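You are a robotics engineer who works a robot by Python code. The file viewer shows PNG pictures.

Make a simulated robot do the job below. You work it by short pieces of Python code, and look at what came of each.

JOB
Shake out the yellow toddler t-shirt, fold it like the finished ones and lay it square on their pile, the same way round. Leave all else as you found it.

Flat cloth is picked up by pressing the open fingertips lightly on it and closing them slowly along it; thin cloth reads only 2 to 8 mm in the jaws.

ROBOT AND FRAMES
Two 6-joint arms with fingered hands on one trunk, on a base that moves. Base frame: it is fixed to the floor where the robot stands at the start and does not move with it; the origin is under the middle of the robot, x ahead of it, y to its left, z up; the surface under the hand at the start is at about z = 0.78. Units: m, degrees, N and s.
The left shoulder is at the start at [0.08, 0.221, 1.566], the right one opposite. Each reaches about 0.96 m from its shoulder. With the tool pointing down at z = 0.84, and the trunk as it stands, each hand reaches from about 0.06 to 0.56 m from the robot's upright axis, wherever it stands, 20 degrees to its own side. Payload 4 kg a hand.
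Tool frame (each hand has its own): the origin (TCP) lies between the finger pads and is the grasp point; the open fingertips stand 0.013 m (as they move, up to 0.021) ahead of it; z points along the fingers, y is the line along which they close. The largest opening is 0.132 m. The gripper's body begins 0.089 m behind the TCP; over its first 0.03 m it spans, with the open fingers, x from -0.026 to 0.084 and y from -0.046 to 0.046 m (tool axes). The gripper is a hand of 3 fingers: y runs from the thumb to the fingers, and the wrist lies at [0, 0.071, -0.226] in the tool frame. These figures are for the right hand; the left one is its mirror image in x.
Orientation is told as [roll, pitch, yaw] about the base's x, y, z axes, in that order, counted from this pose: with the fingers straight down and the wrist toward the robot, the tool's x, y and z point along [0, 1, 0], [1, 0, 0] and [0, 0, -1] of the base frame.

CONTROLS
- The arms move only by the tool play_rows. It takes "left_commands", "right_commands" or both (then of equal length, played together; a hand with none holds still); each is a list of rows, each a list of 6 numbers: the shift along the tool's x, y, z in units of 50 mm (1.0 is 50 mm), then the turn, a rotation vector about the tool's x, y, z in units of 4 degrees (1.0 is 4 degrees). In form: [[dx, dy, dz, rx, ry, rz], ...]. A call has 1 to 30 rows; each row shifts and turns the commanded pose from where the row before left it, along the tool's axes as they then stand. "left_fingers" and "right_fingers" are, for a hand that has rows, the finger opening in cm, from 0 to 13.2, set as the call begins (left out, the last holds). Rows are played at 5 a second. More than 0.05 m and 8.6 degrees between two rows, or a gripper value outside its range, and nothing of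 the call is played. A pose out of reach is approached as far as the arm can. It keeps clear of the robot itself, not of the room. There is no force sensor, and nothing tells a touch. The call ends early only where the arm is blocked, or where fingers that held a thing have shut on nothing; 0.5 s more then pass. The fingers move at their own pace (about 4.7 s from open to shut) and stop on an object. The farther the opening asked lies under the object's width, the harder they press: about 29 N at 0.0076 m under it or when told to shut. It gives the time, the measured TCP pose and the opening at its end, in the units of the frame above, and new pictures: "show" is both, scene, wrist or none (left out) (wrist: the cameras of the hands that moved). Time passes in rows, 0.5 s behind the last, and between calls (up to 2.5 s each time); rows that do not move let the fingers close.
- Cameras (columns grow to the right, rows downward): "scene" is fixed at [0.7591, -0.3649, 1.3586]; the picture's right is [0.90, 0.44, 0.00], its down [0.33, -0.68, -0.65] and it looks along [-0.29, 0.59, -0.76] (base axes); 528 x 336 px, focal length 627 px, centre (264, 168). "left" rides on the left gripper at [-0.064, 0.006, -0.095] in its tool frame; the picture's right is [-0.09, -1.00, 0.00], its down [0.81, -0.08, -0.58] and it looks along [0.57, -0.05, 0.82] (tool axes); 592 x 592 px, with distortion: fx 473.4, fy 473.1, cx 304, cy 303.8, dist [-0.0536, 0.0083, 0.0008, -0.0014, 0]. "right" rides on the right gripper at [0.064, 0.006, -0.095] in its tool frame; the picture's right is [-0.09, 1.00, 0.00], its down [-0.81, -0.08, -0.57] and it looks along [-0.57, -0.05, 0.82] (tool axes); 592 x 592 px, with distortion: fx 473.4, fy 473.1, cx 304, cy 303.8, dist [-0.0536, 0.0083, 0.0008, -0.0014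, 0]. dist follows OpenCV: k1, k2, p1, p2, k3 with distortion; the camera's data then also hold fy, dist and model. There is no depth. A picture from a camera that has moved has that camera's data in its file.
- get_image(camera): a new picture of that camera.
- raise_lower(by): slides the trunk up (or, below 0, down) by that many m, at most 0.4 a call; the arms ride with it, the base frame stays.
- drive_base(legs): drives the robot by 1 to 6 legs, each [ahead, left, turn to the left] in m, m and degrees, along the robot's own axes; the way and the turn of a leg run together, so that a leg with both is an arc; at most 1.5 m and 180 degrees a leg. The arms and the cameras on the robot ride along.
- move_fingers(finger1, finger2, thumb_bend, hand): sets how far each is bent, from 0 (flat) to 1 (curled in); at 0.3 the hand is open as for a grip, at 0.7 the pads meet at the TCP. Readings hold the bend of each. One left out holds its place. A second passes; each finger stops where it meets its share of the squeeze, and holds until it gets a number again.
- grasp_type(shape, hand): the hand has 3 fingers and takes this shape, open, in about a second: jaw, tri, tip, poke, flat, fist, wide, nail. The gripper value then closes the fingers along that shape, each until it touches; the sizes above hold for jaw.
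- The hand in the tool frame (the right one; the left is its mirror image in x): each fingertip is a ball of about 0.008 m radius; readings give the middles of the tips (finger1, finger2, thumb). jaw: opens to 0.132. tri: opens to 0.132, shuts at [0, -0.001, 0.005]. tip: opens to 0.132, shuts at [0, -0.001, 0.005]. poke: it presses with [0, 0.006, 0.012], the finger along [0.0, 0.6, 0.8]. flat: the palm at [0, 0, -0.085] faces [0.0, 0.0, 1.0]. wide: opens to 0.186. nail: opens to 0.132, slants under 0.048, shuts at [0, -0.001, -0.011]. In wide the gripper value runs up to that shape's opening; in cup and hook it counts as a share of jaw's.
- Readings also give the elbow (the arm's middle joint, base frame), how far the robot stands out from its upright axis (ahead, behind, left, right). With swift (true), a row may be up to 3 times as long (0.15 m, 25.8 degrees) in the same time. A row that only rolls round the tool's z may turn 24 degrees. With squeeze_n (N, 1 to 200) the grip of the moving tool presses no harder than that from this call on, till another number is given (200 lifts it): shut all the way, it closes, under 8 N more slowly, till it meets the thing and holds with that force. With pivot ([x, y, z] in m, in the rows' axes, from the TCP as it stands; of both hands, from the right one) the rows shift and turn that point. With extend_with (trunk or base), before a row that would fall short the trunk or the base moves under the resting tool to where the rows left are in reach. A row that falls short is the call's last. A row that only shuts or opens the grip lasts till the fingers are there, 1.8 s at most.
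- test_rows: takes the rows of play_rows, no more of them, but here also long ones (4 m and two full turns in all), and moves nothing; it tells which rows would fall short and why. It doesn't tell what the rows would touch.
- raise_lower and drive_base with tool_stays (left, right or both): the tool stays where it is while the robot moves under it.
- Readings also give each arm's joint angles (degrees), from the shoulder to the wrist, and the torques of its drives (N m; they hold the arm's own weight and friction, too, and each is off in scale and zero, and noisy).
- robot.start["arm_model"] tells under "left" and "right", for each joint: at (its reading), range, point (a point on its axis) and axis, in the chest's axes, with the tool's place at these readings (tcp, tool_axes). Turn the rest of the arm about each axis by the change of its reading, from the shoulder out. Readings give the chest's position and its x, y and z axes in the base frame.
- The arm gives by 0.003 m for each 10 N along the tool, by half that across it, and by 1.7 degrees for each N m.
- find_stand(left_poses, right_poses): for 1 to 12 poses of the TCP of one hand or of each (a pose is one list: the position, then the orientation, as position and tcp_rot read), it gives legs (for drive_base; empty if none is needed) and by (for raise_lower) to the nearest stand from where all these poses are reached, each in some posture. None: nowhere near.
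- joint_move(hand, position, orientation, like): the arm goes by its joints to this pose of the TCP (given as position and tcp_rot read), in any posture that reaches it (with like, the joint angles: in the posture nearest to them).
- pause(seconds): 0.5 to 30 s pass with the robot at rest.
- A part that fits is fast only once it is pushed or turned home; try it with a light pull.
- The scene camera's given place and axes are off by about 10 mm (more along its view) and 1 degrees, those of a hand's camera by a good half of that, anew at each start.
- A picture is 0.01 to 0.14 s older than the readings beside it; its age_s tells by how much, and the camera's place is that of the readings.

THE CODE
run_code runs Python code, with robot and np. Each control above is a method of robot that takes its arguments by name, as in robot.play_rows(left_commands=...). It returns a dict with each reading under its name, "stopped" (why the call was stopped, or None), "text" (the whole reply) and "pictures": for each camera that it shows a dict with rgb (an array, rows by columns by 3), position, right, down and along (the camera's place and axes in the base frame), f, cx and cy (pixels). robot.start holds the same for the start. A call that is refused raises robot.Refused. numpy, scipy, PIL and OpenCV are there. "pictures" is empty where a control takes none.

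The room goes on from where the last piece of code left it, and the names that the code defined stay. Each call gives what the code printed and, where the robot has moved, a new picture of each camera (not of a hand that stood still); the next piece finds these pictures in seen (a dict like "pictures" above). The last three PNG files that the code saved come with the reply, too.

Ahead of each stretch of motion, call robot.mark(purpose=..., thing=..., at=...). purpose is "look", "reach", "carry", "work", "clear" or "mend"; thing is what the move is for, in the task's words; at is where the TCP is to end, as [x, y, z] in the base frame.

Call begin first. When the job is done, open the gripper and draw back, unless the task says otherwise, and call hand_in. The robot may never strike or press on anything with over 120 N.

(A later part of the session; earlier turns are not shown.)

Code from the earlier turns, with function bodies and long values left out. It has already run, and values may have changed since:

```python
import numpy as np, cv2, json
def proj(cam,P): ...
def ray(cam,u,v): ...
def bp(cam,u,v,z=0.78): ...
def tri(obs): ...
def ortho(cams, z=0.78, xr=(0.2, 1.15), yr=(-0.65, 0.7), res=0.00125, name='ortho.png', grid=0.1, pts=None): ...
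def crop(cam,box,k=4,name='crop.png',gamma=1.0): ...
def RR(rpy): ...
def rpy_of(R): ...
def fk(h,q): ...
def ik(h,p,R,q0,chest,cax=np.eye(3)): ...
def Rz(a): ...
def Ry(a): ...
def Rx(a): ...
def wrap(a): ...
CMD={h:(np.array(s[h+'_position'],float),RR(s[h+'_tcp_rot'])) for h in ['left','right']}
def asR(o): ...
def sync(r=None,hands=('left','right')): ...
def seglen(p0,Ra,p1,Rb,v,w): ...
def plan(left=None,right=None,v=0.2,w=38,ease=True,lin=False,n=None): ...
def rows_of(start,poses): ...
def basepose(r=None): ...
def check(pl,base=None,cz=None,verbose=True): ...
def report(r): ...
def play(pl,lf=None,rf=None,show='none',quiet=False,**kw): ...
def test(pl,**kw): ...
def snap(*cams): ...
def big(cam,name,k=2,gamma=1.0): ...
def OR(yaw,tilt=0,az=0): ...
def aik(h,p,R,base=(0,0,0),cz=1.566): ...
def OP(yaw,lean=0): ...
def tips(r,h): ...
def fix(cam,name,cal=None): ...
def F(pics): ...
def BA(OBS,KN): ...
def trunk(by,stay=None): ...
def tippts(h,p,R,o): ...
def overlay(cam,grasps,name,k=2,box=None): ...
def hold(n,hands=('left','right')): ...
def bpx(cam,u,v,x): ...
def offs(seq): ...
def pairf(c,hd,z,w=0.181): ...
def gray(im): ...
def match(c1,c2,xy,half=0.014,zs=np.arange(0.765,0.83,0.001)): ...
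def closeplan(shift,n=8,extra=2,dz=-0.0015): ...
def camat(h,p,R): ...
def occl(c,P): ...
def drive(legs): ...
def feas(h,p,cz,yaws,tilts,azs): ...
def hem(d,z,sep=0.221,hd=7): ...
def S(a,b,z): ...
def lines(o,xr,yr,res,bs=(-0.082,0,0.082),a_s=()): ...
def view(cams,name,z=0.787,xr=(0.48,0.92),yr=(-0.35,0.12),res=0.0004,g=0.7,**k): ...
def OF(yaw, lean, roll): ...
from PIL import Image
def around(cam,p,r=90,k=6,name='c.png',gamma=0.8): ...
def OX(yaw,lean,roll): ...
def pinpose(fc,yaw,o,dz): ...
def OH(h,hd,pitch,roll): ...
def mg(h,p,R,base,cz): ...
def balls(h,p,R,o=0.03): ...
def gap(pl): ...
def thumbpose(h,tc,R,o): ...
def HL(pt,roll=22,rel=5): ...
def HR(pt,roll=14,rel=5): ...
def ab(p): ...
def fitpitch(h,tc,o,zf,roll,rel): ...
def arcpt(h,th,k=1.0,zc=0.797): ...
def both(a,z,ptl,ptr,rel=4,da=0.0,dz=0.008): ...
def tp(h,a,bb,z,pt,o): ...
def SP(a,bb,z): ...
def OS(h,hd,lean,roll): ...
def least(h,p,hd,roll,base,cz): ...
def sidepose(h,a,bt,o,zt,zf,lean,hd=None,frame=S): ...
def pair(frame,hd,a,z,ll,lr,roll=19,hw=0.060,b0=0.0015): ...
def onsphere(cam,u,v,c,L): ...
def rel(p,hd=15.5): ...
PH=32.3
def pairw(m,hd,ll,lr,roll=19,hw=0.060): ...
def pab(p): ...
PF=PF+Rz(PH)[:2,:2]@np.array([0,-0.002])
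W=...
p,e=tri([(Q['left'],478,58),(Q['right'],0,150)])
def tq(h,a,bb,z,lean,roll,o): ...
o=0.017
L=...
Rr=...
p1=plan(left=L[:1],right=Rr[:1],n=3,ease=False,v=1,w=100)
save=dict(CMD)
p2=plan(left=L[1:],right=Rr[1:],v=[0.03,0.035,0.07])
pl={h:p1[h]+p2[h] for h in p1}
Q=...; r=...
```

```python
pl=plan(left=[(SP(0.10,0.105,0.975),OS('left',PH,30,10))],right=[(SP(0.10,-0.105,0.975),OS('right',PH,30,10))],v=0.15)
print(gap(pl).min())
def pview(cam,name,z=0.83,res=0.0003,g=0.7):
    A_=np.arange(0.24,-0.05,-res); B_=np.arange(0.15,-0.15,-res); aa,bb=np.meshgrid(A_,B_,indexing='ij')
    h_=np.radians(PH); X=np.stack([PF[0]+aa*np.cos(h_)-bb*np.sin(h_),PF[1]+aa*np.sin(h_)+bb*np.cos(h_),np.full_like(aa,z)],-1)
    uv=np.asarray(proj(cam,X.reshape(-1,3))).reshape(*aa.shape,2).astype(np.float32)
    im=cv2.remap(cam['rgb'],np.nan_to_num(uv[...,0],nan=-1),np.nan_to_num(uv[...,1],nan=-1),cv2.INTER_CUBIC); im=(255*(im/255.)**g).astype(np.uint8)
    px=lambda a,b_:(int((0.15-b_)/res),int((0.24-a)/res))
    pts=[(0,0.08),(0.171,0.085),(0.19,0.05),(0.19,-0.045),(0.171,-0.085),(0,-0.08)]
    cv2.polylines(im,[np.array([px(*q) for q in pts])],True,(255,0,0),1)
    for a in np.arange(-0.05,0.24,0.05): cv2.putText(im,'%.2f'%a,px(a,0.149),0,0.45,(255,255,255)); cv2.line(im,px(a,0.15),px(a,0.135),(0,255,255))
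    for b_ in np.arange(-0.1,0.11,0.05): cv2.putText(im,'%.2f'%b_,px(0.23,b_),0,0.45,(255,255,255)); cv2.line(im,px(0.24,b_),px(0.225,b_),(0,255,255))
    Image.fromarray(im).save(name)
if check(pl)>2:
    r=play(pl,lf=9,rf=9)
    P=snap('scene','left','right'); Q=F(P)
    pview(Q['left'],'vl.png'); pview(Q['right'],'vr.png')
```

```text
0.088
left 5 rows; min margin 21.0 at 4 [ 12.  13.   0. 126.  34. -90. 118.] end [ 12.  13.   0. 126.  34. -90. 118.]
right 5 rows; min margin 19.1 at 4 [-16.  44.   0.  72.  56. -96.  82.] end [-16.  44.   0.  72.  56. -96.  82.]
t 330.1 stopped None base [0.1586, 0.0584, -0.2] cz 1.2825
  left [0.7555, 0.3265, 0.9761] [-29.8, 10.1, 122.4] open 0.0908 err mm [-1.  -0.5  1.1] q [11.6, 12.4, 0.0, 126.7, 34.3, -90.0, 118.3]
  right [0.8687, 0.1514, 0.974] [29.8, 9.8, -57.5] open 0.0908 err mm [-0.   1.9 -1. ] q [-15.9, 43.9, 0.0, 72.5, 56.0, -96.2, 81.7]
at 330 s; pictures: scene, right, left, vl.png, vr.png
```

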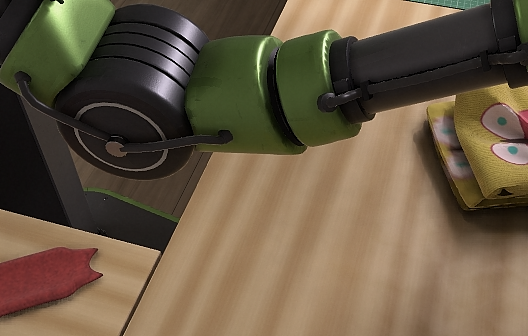

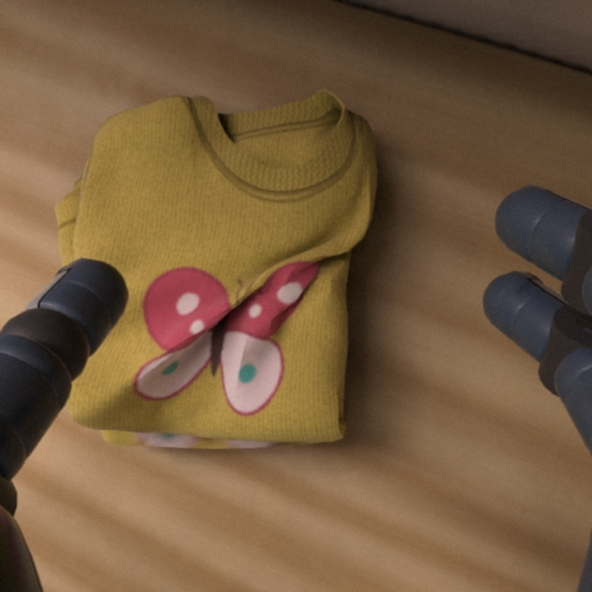

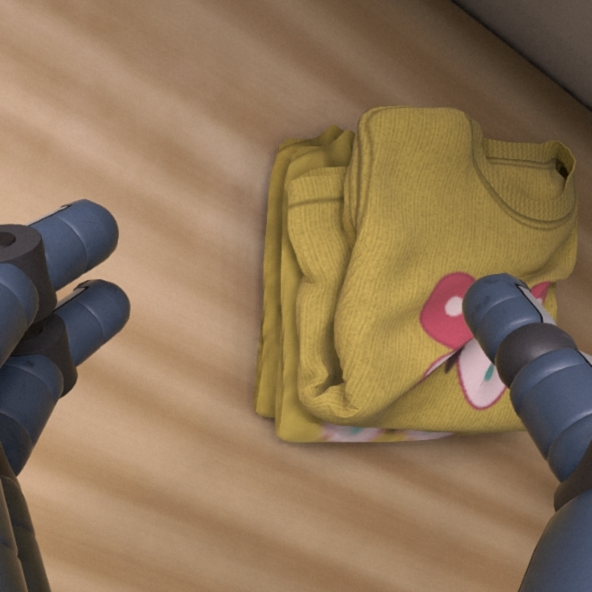

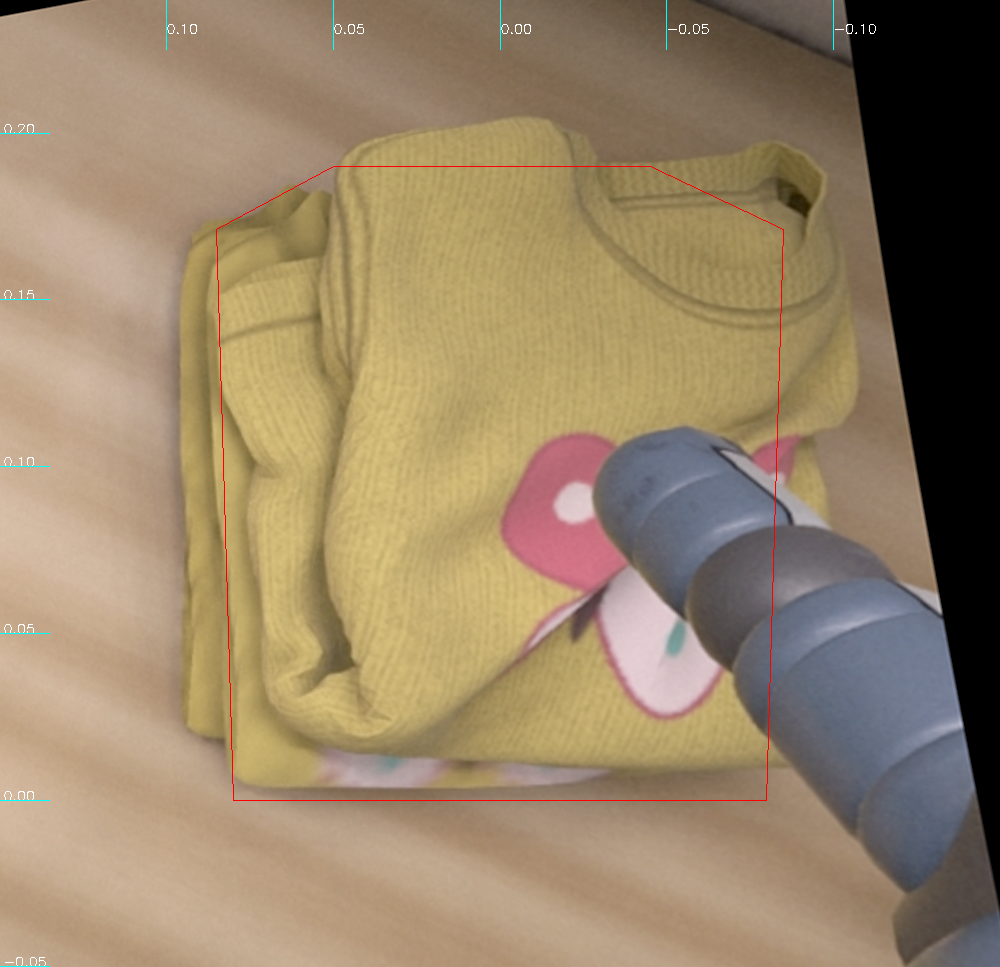

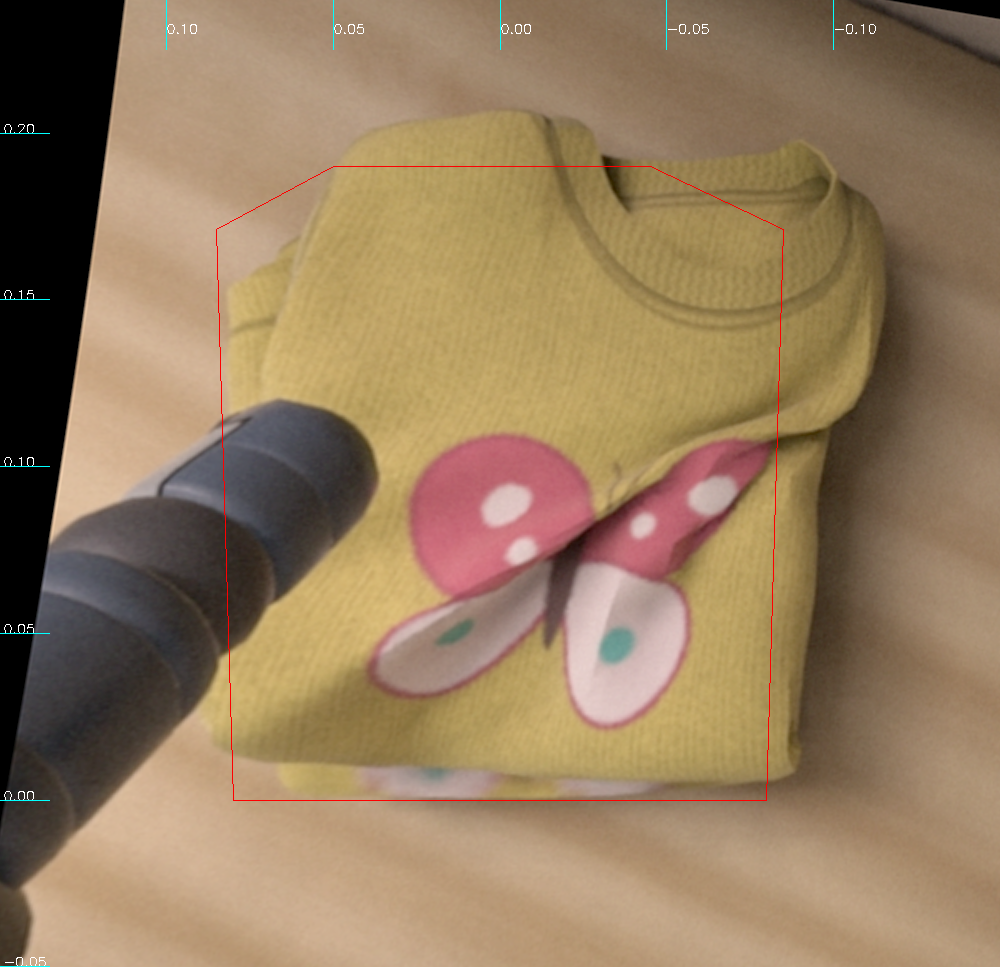

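```python
for n,a_,b_ in [('collar seam far',(468,118),(190,98)),('collar inner',(487,160),(232,140)),('big dot L',(455,306),(187,303)),('hem L',(288,182),(56,205)),('teal R',(490,372),(247,373)),('body end',(446,373),(213,375)),('neck R',(556,141),(323,90)),('wing top L',(457,272),(185,267))]:
    p,e=tri([(Q['left'],*a_),(Q['right'],*b_)]); print(n,pab(p),round(p[2],4),np.round(e,1).tolist())
crop(Q['left'],(250,80,592,450),3,'c1.png',0.75); crop(Q['right'],(40,70,400,460),3,'c2.png',0.75)
print('scene pile corners',pab(bp(Q['scene'],427,107,0.808)),pab(bp(Q['scene'],467,206,0.808)))
crop(Q['scene'],(400,50,528,230),6,'c3.png',0.7)
```

```text
collar seam far [ 0.2013 -0.0165] 0.8337 [[0.8, -2.7], [0.6, 2.9]]
collar inner [ 0.1792 -0.0362] 0.8264 [[-0.1, 0.5], [-0.1, -0.5]]
big dot L [ 0.0905 -0.0114] 0.8496 [[0.0, 0.5], [0.0, -0.5]]
hem L [0.1532 0.0848] 0.8245 [[0.5, -3.3], [0.6, 2.9]]
teal R [ 0.0518 -0.0414] 0.8472 [[0.1, 2.0], [0.0, -2.1]]
body end [ 0.0485 -0.0176] 0.8382 [[0.1, 1.5], [0.0, -1.6]]
neck R [ 0.2004 -0.0889] 0.8212 [[0.2, -0.4], [0.0, 0.5]]
wing top L [ 0.1098 -0.0113] 0.8478 [[0.0, 0.2], [0.0, -0.2]]
scene pile corners [0.001  0.0767] [-0.0014 -0.0817]
at 330 s; pictures: c1.png, c2.png, c3.png
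```

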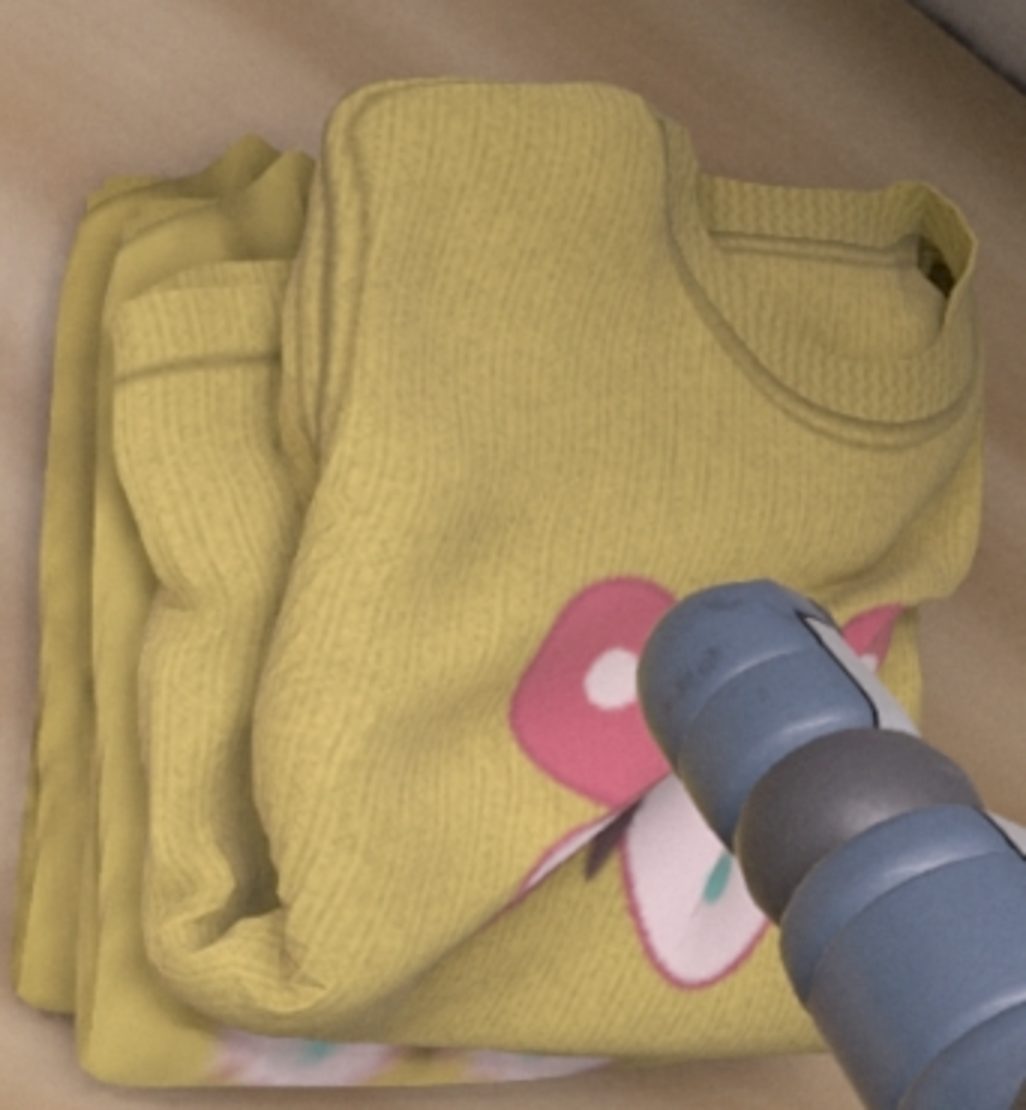

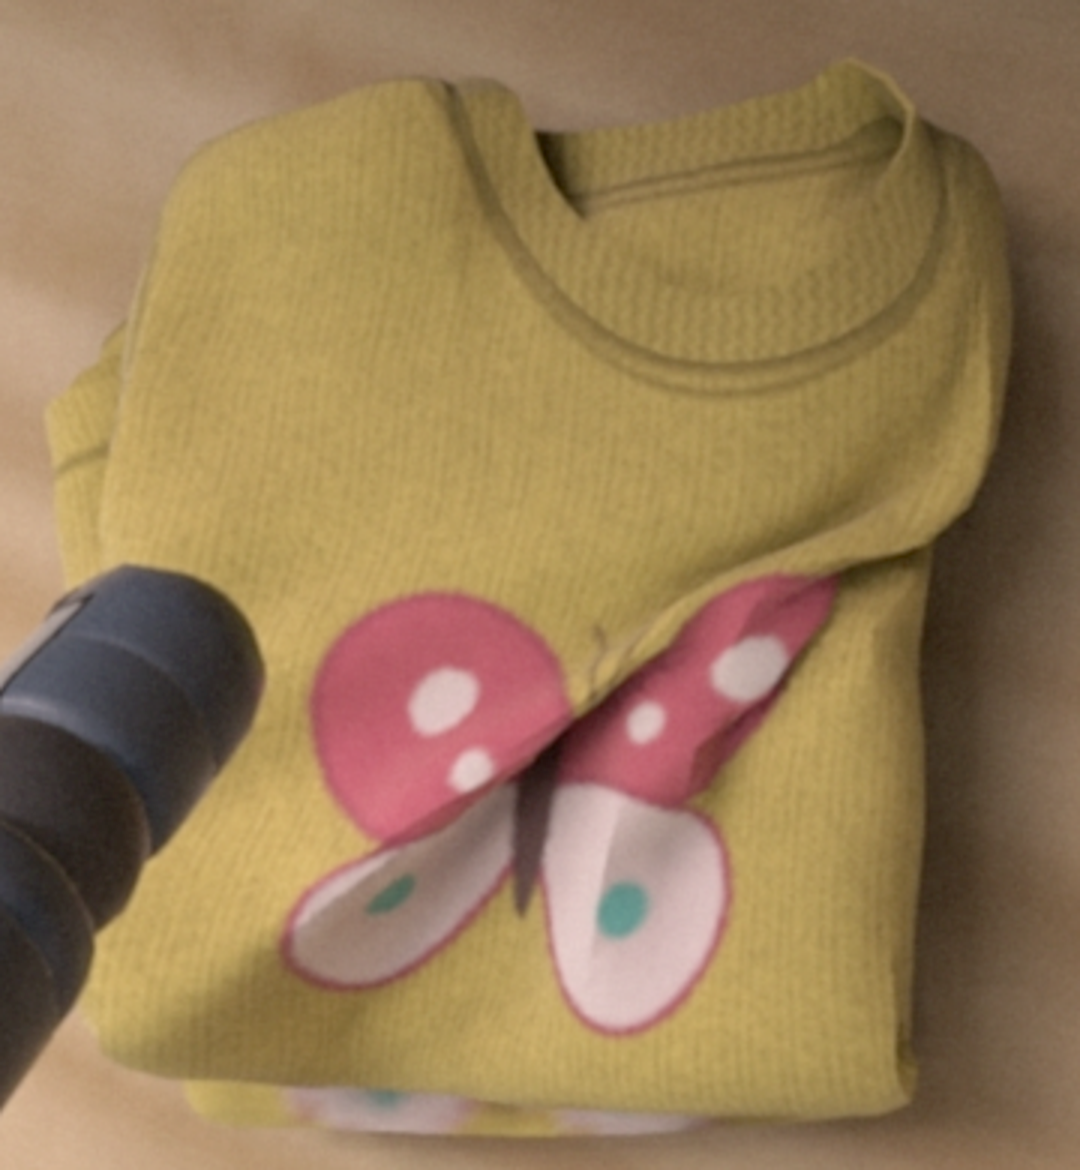

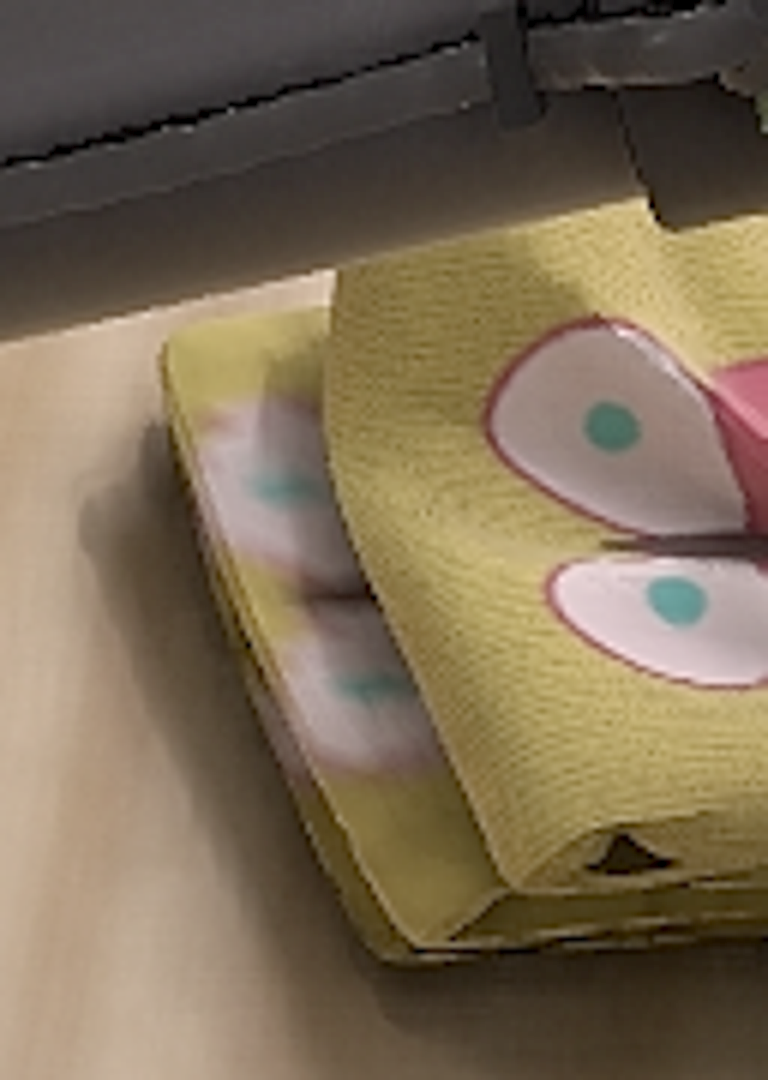

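```python
def fingerpose(h,fc,R,o): return np.array(fc)-R@np.array([0,o/2+0.008,0.005]),R
Rg=OS('left',PH+15,6,-13); o=0.025
gL=thumbpose('left',SP(0.177,-0.053,0.8315),Rg,o)
print([(pab(t).tolist(),round(t[2],3)) for t in tippts('left',*gL,o)])
pl=plan(left=[(SP(0.13,0.05,0.925),OS('left',PH+8,18,-2)),(gL[0]+[0,0,0.04],Rg)],right=[(SP(0.07,-0.17,0.965),OS('right',PH,28,20)),(SP(0.06,-0.20,0.95),OS('right',PH,28,26))],v=0.15)
G=gap(pl); print(G)
print('wall', [round(max(c_[0]+r_-(1.02-0.167*(c_[1]-0.2)) for c_,r_ in balls('left',*x)),3) for x in (pl['left'][-1],gL)])
if check(pl)>2 and G.min()>0.02:
    robot.mark(purpose='mend',thing='folded yellow t-shirt, draw the chest layer back square',at=list(gL[0]))
    r=play(pl,lf=2.5)
    P=snap('scene','left','right'); Q=F(P)
    overlay(Q['left'],[('left',*gL,o)],'ovl.png',2)
    overlay(Q['right'],[('left',*gL,o)],'ovr.png',2)
```

```text
[([0.1549, -0.016], np.float64(0.839)), ([0.1781, -0.0104], np.float64(0.841)), ([0.1768, -0.0519], np.float64(0.831))]
[0.093 0.108 0.122 0.114 0.107 0.102 0.098 0.097]
wall [np.float64(-0.041), np.float64(-0.041)]
left 8 rows; min margin 23.0 at 2 [  4.  22.   0. 109.  22. -92. 127.] end [ -3.  44.   0.  65.  13. -85. 140.]
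right 8 rows; min margin 13.3 at 6 [  -3.   46.    0.   59.   72. -102.   75.] end [  -3.   47.    0.   58.   73. -102.   75.]
t 332.7 stopped None base [0.1586, 0.0584, -0.2] cz 1.2825
  left [0.89, 0.2468, 0.8809] [-5.9, -12.9, 137.4] open 0.0238 err mm [-1.  -1.1  0.7] q [-3.3, 43.2, 0.0, 67.2, 13.2, -85.8, 140.0]
  right [0.886, 0.049, 0.9493] [27.7, 26.1, -57.5] open 0.0908 err mm [ 0.3  1.2 -0.7] q [-2.6, 46.1, 0.0, 58.8, 73.1, -102.0, 75.3]
at 333 s; pictures: scene, right, left, ovl.png, ovr.png
```

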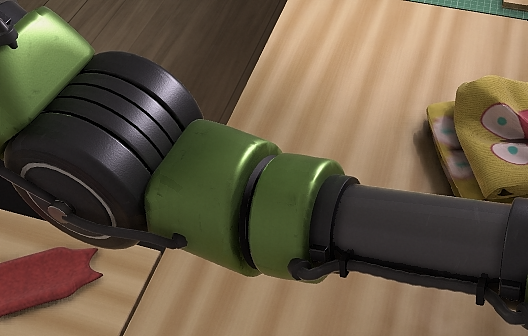

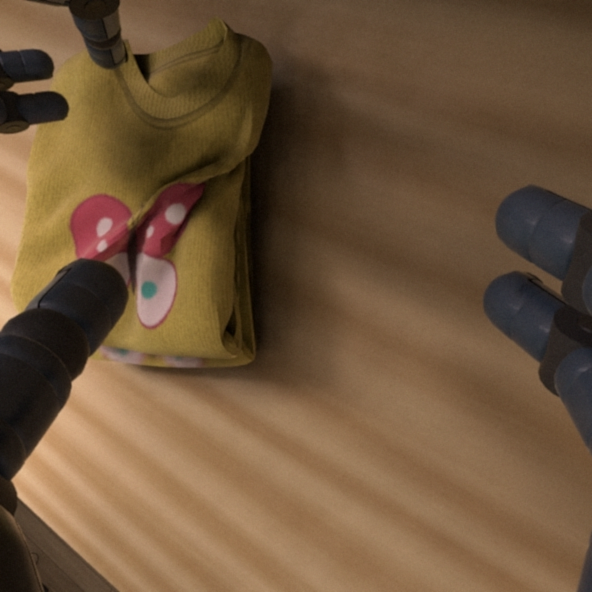

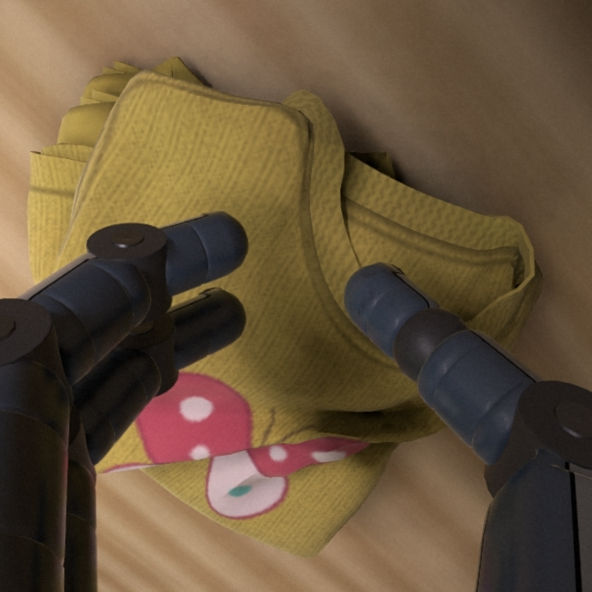

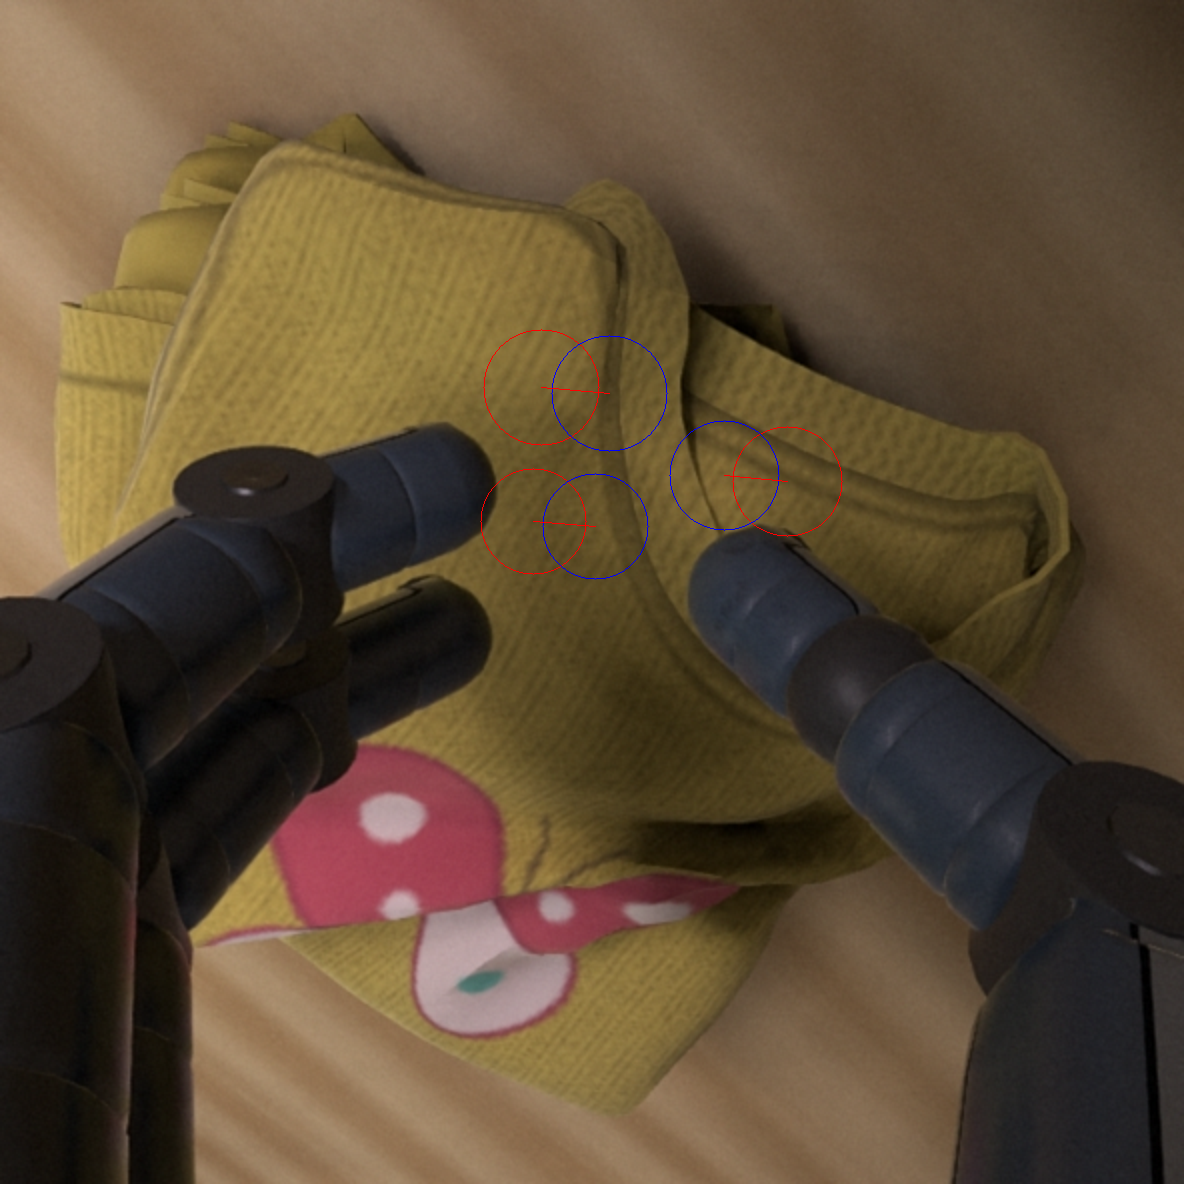

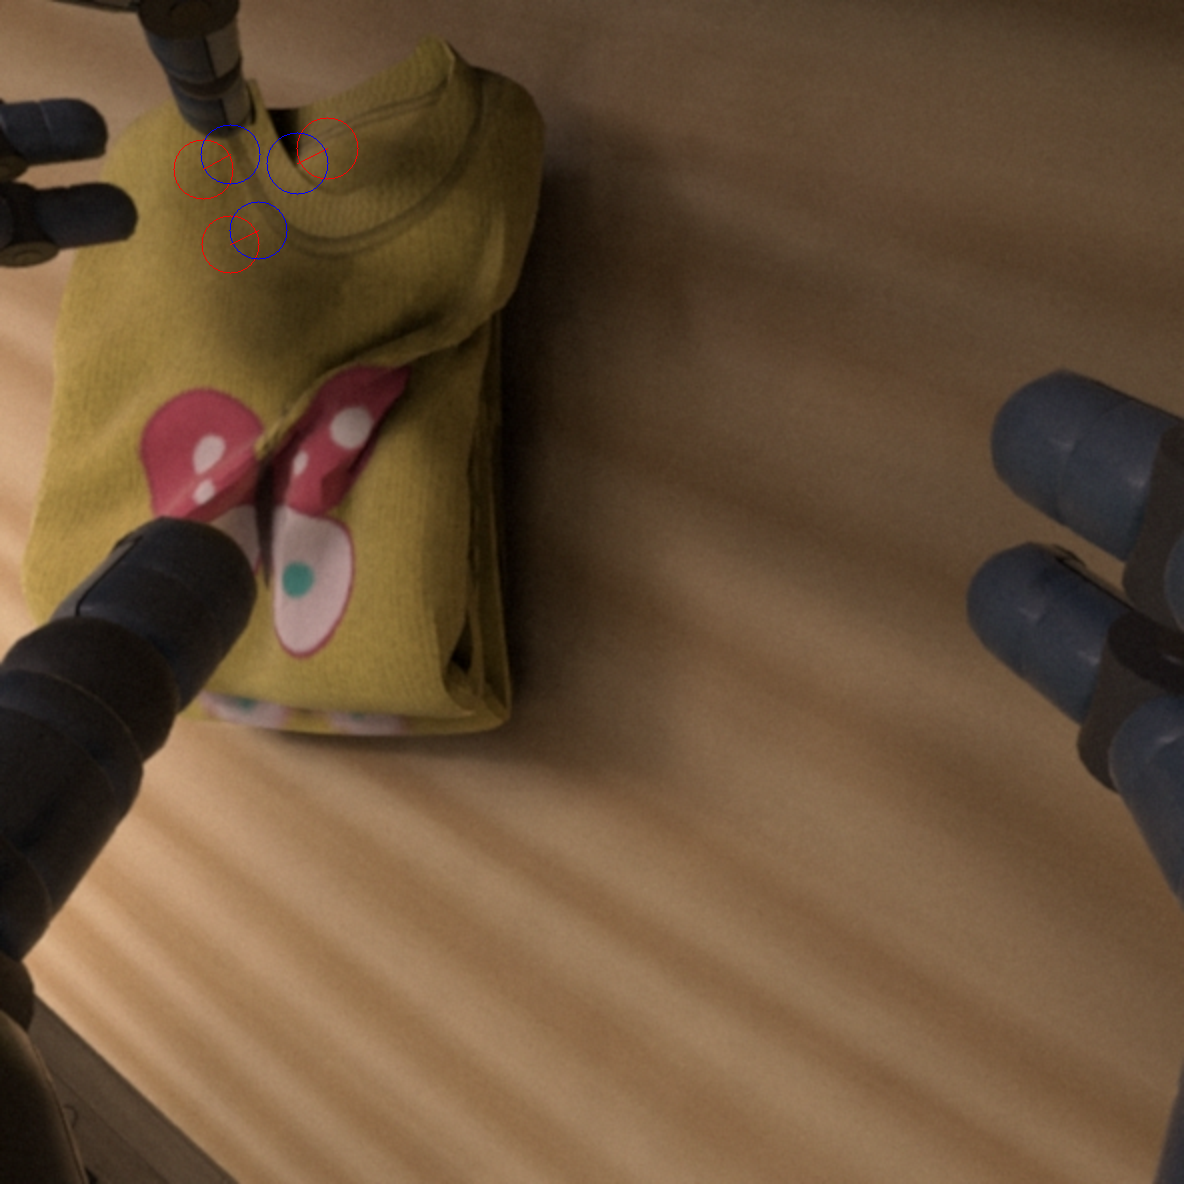

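```python
fc0=tippts('left',*gL,o)[:2].mean(0); print(fc0)
pl=plan(left=[gL],v=0.06)
n=5; cl={'left':[fingerpose('left',fc0+[0,0,-0.003*min(1,(i+1)/n)],Rg,o*(1-min(1,(i+1)/n))) for i in range(n+2)]}
if check(pl)>2 and check(cl)>2:
    r=play(pl,quiet=True)
    r=play(cl,lf=0)
    print(r['left_bend'],r['left_fingertips'])
    P=snap('scene','left','right'); Q=F(P)
    crop(Q['left'],(180,100,460,400),4,'c1.png',0.6)
    crop(Q['right'],(0,0,300,300),4,'c2.png',0.6)
```

```text
[0.87583189 0.2625722  0.83997891]
left 5 rows; min margin 30.5 at 0 [ -3.  44.   0.  65.  13. -84. 139.] end [ -3.  43.   0.  61.  13. -80. 138.]
left 7 rows; min margin 33.7 at 4 [ -2.  41.   0.  65.  14. -81. 138.] end [ -2.  41.   0.  65.  14. -81. 138.]
t 336.1 stopped None base [0.1586, 0.0584, -0.2] cz 1.2825
  left [0.8811, 0.2561, 0.8419] [-5.9, -12.9, 137.4] open 0.0 err mm [-0.9 -0.   1.9] q [-2.5, 40.0, 0.0, 66.3, 13.6, -82.0, 138.3]
  right [0.8859, 0.0491, 0.9493] [27.7, 26.1, -57.5] open 0.0908 err mm [ 0.2  1.3 -0.7] q [-2.6, 46.1, 0.0, 58.7, 73.1, -102.0, 75.3]
[0.74, 0.7, 0.7] [[-0.0121, -0.0005, 0.0035], [0.0119, 0.0065, 0.0069], [-0.0002, -0.0037, 0.005]]
at 336 s; pictures: scene, left, c1.png, c2.png
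```

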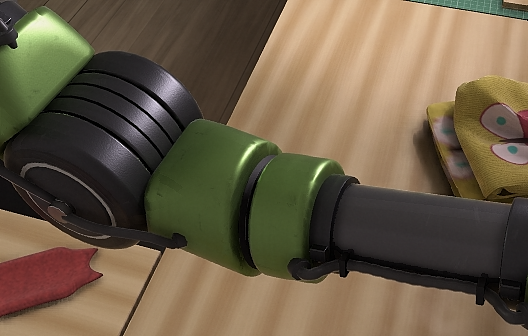

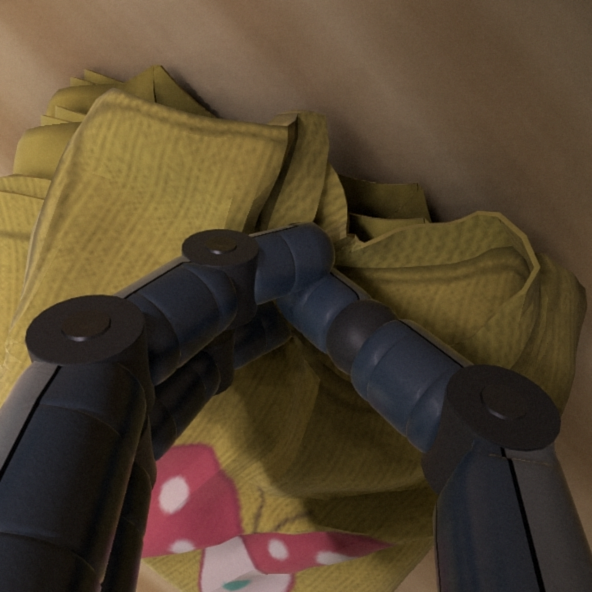

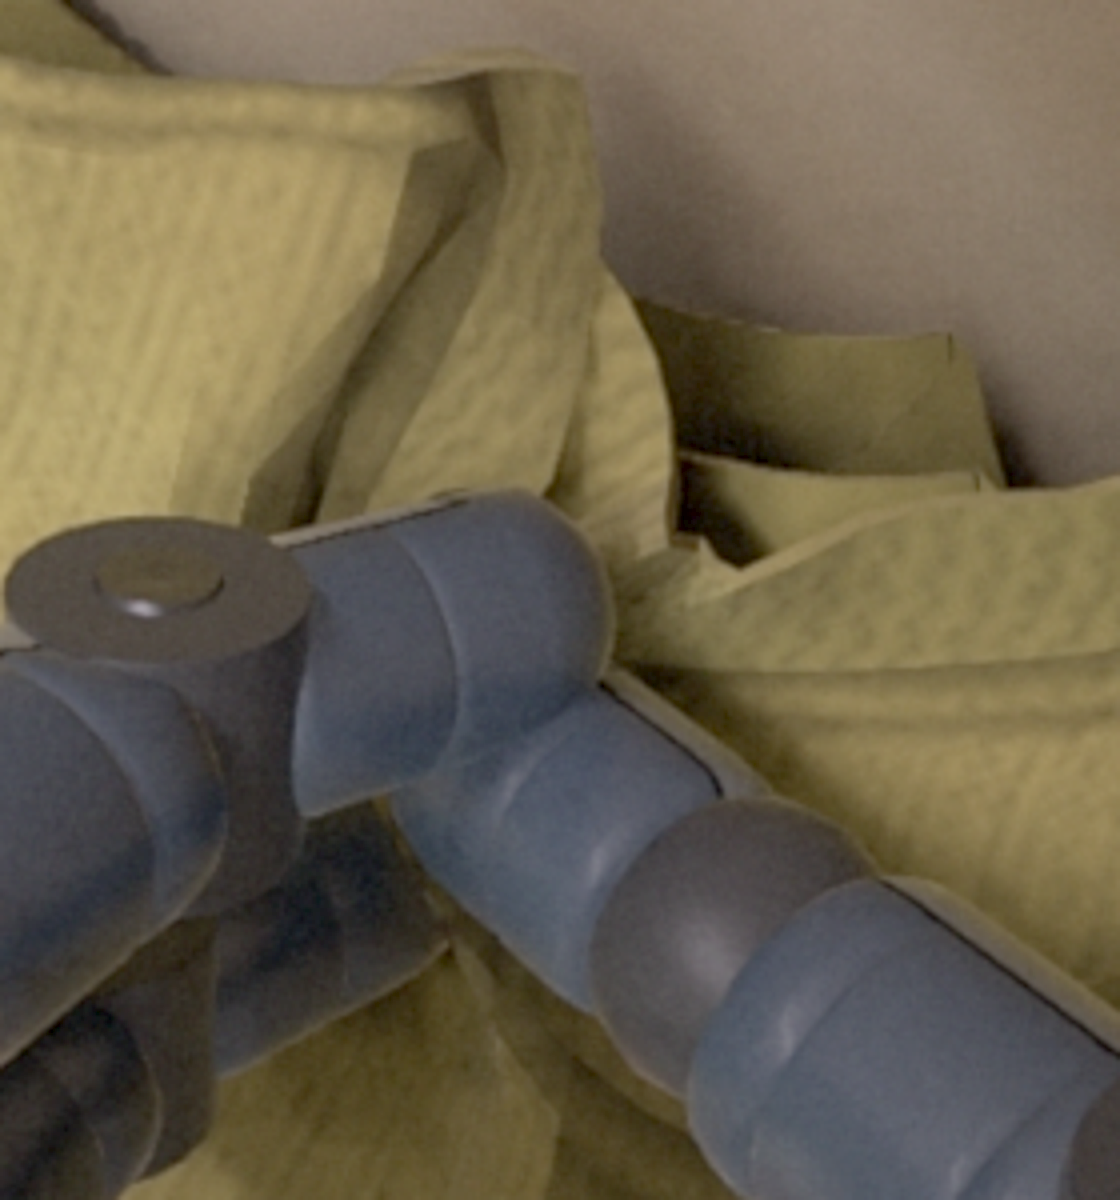

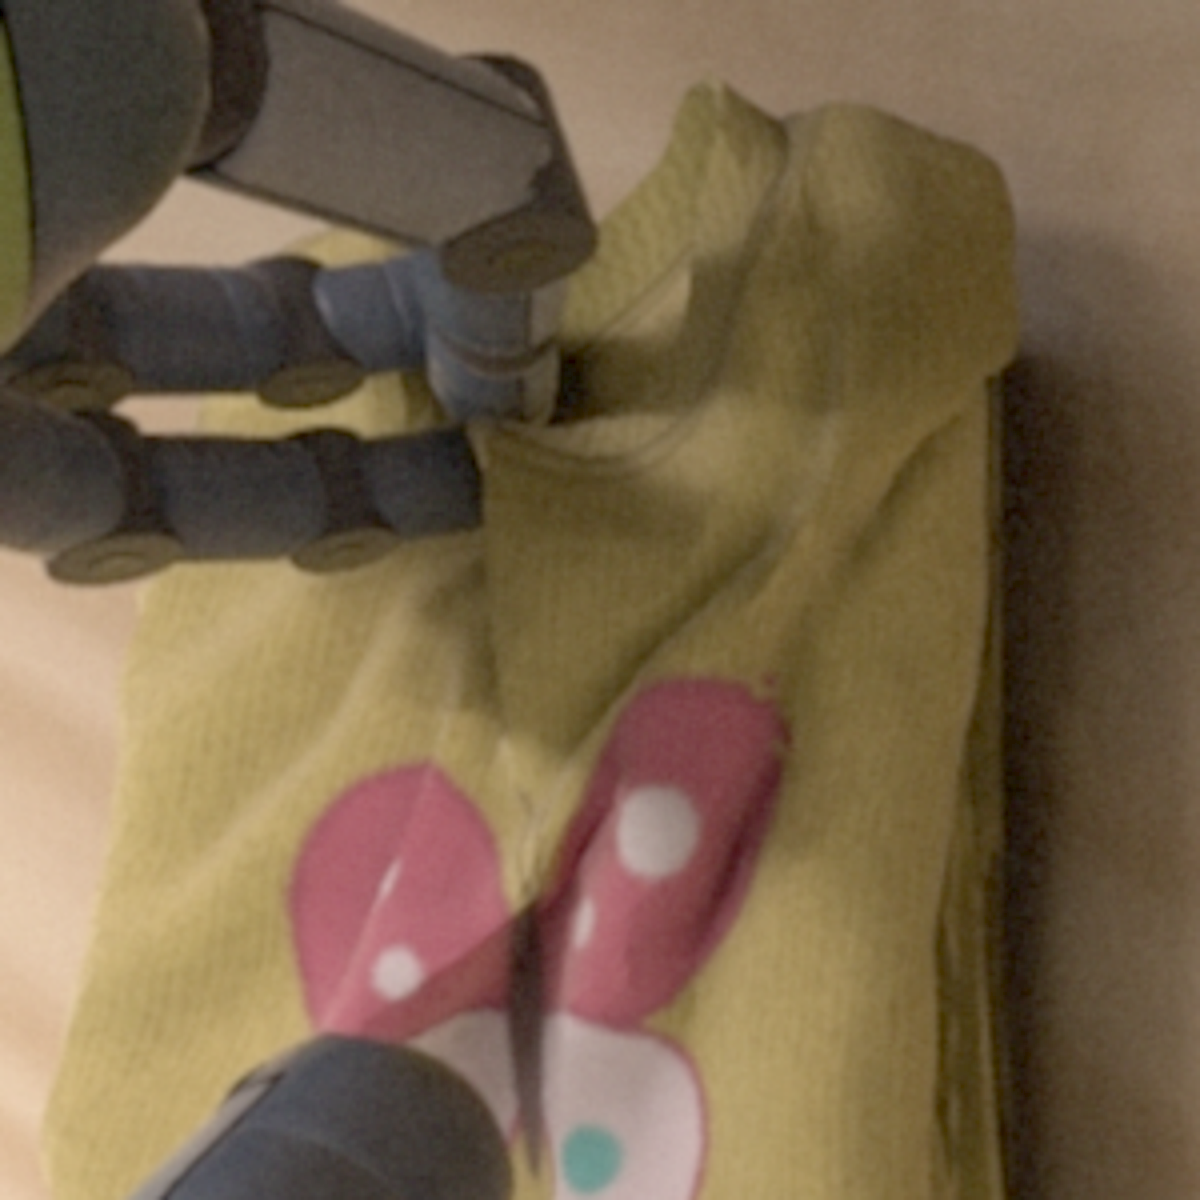

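```python
print(pab(CMD['left'][0]))
R1=OS('left',PH+13,8,-8); R2=OS('left',PH+10,10,-2)
pl=plan(left=[(SP(0.167,-0.012,0.857),Rg),(SP(0.163,0.022,0.862),R1),(SP(0.159,0.046,0.853),R2)],v=0.045)
if check(pl)>2:
    r=play(pl)
    print(r['left_bend'],r['left_fingertips'])
    P=snap('scene','left','right'); Q=F(P)
    pview(Q['left'],'vl.png',0.835); pview(Q['right'],'vr.png',0.835)
    crop(Q['right'],(0,0,300,380),3,'c2.png',0.6)
```

```text
[ 0.1683 -0.022 ]
left 10 rows; min margin 28.5 at 6 [  2.  32.   0.  82.  19. -86. 133.] end [  6.  27.   0.  89.  24. -85. 128.]
t 339.0 stopped None base [0.1586, 0.0584, -0.2] cz 1.2825
  left [0.8367, 0.3083, 0.8545] [-10.1, -2.2, 132.4] open 0.0 err mm [-1.2 -0.4  1.5] q [5.4, 26.5, 0.0, 89.8, 24.2, -85.0, 128.0]
  right [0.8859, 0.0492, 0.9493] [27.7, 26.1, -57.5] open 0.0908 err mm [ 0.2  1.4 -0.7] q [-2.6, 46.1, 0.0, 58.6, 73.1, -102.0, 75.2]
[0.74, 0.7, 0.7] [[-0.0121, -0.0005, 0.0035], [0.0119, 0.0065, 0.0069], [0.0004, -0.0032, 0.004]]
at 339 s; pictures: scene, left, vl.png, vr.png, c2.png
```

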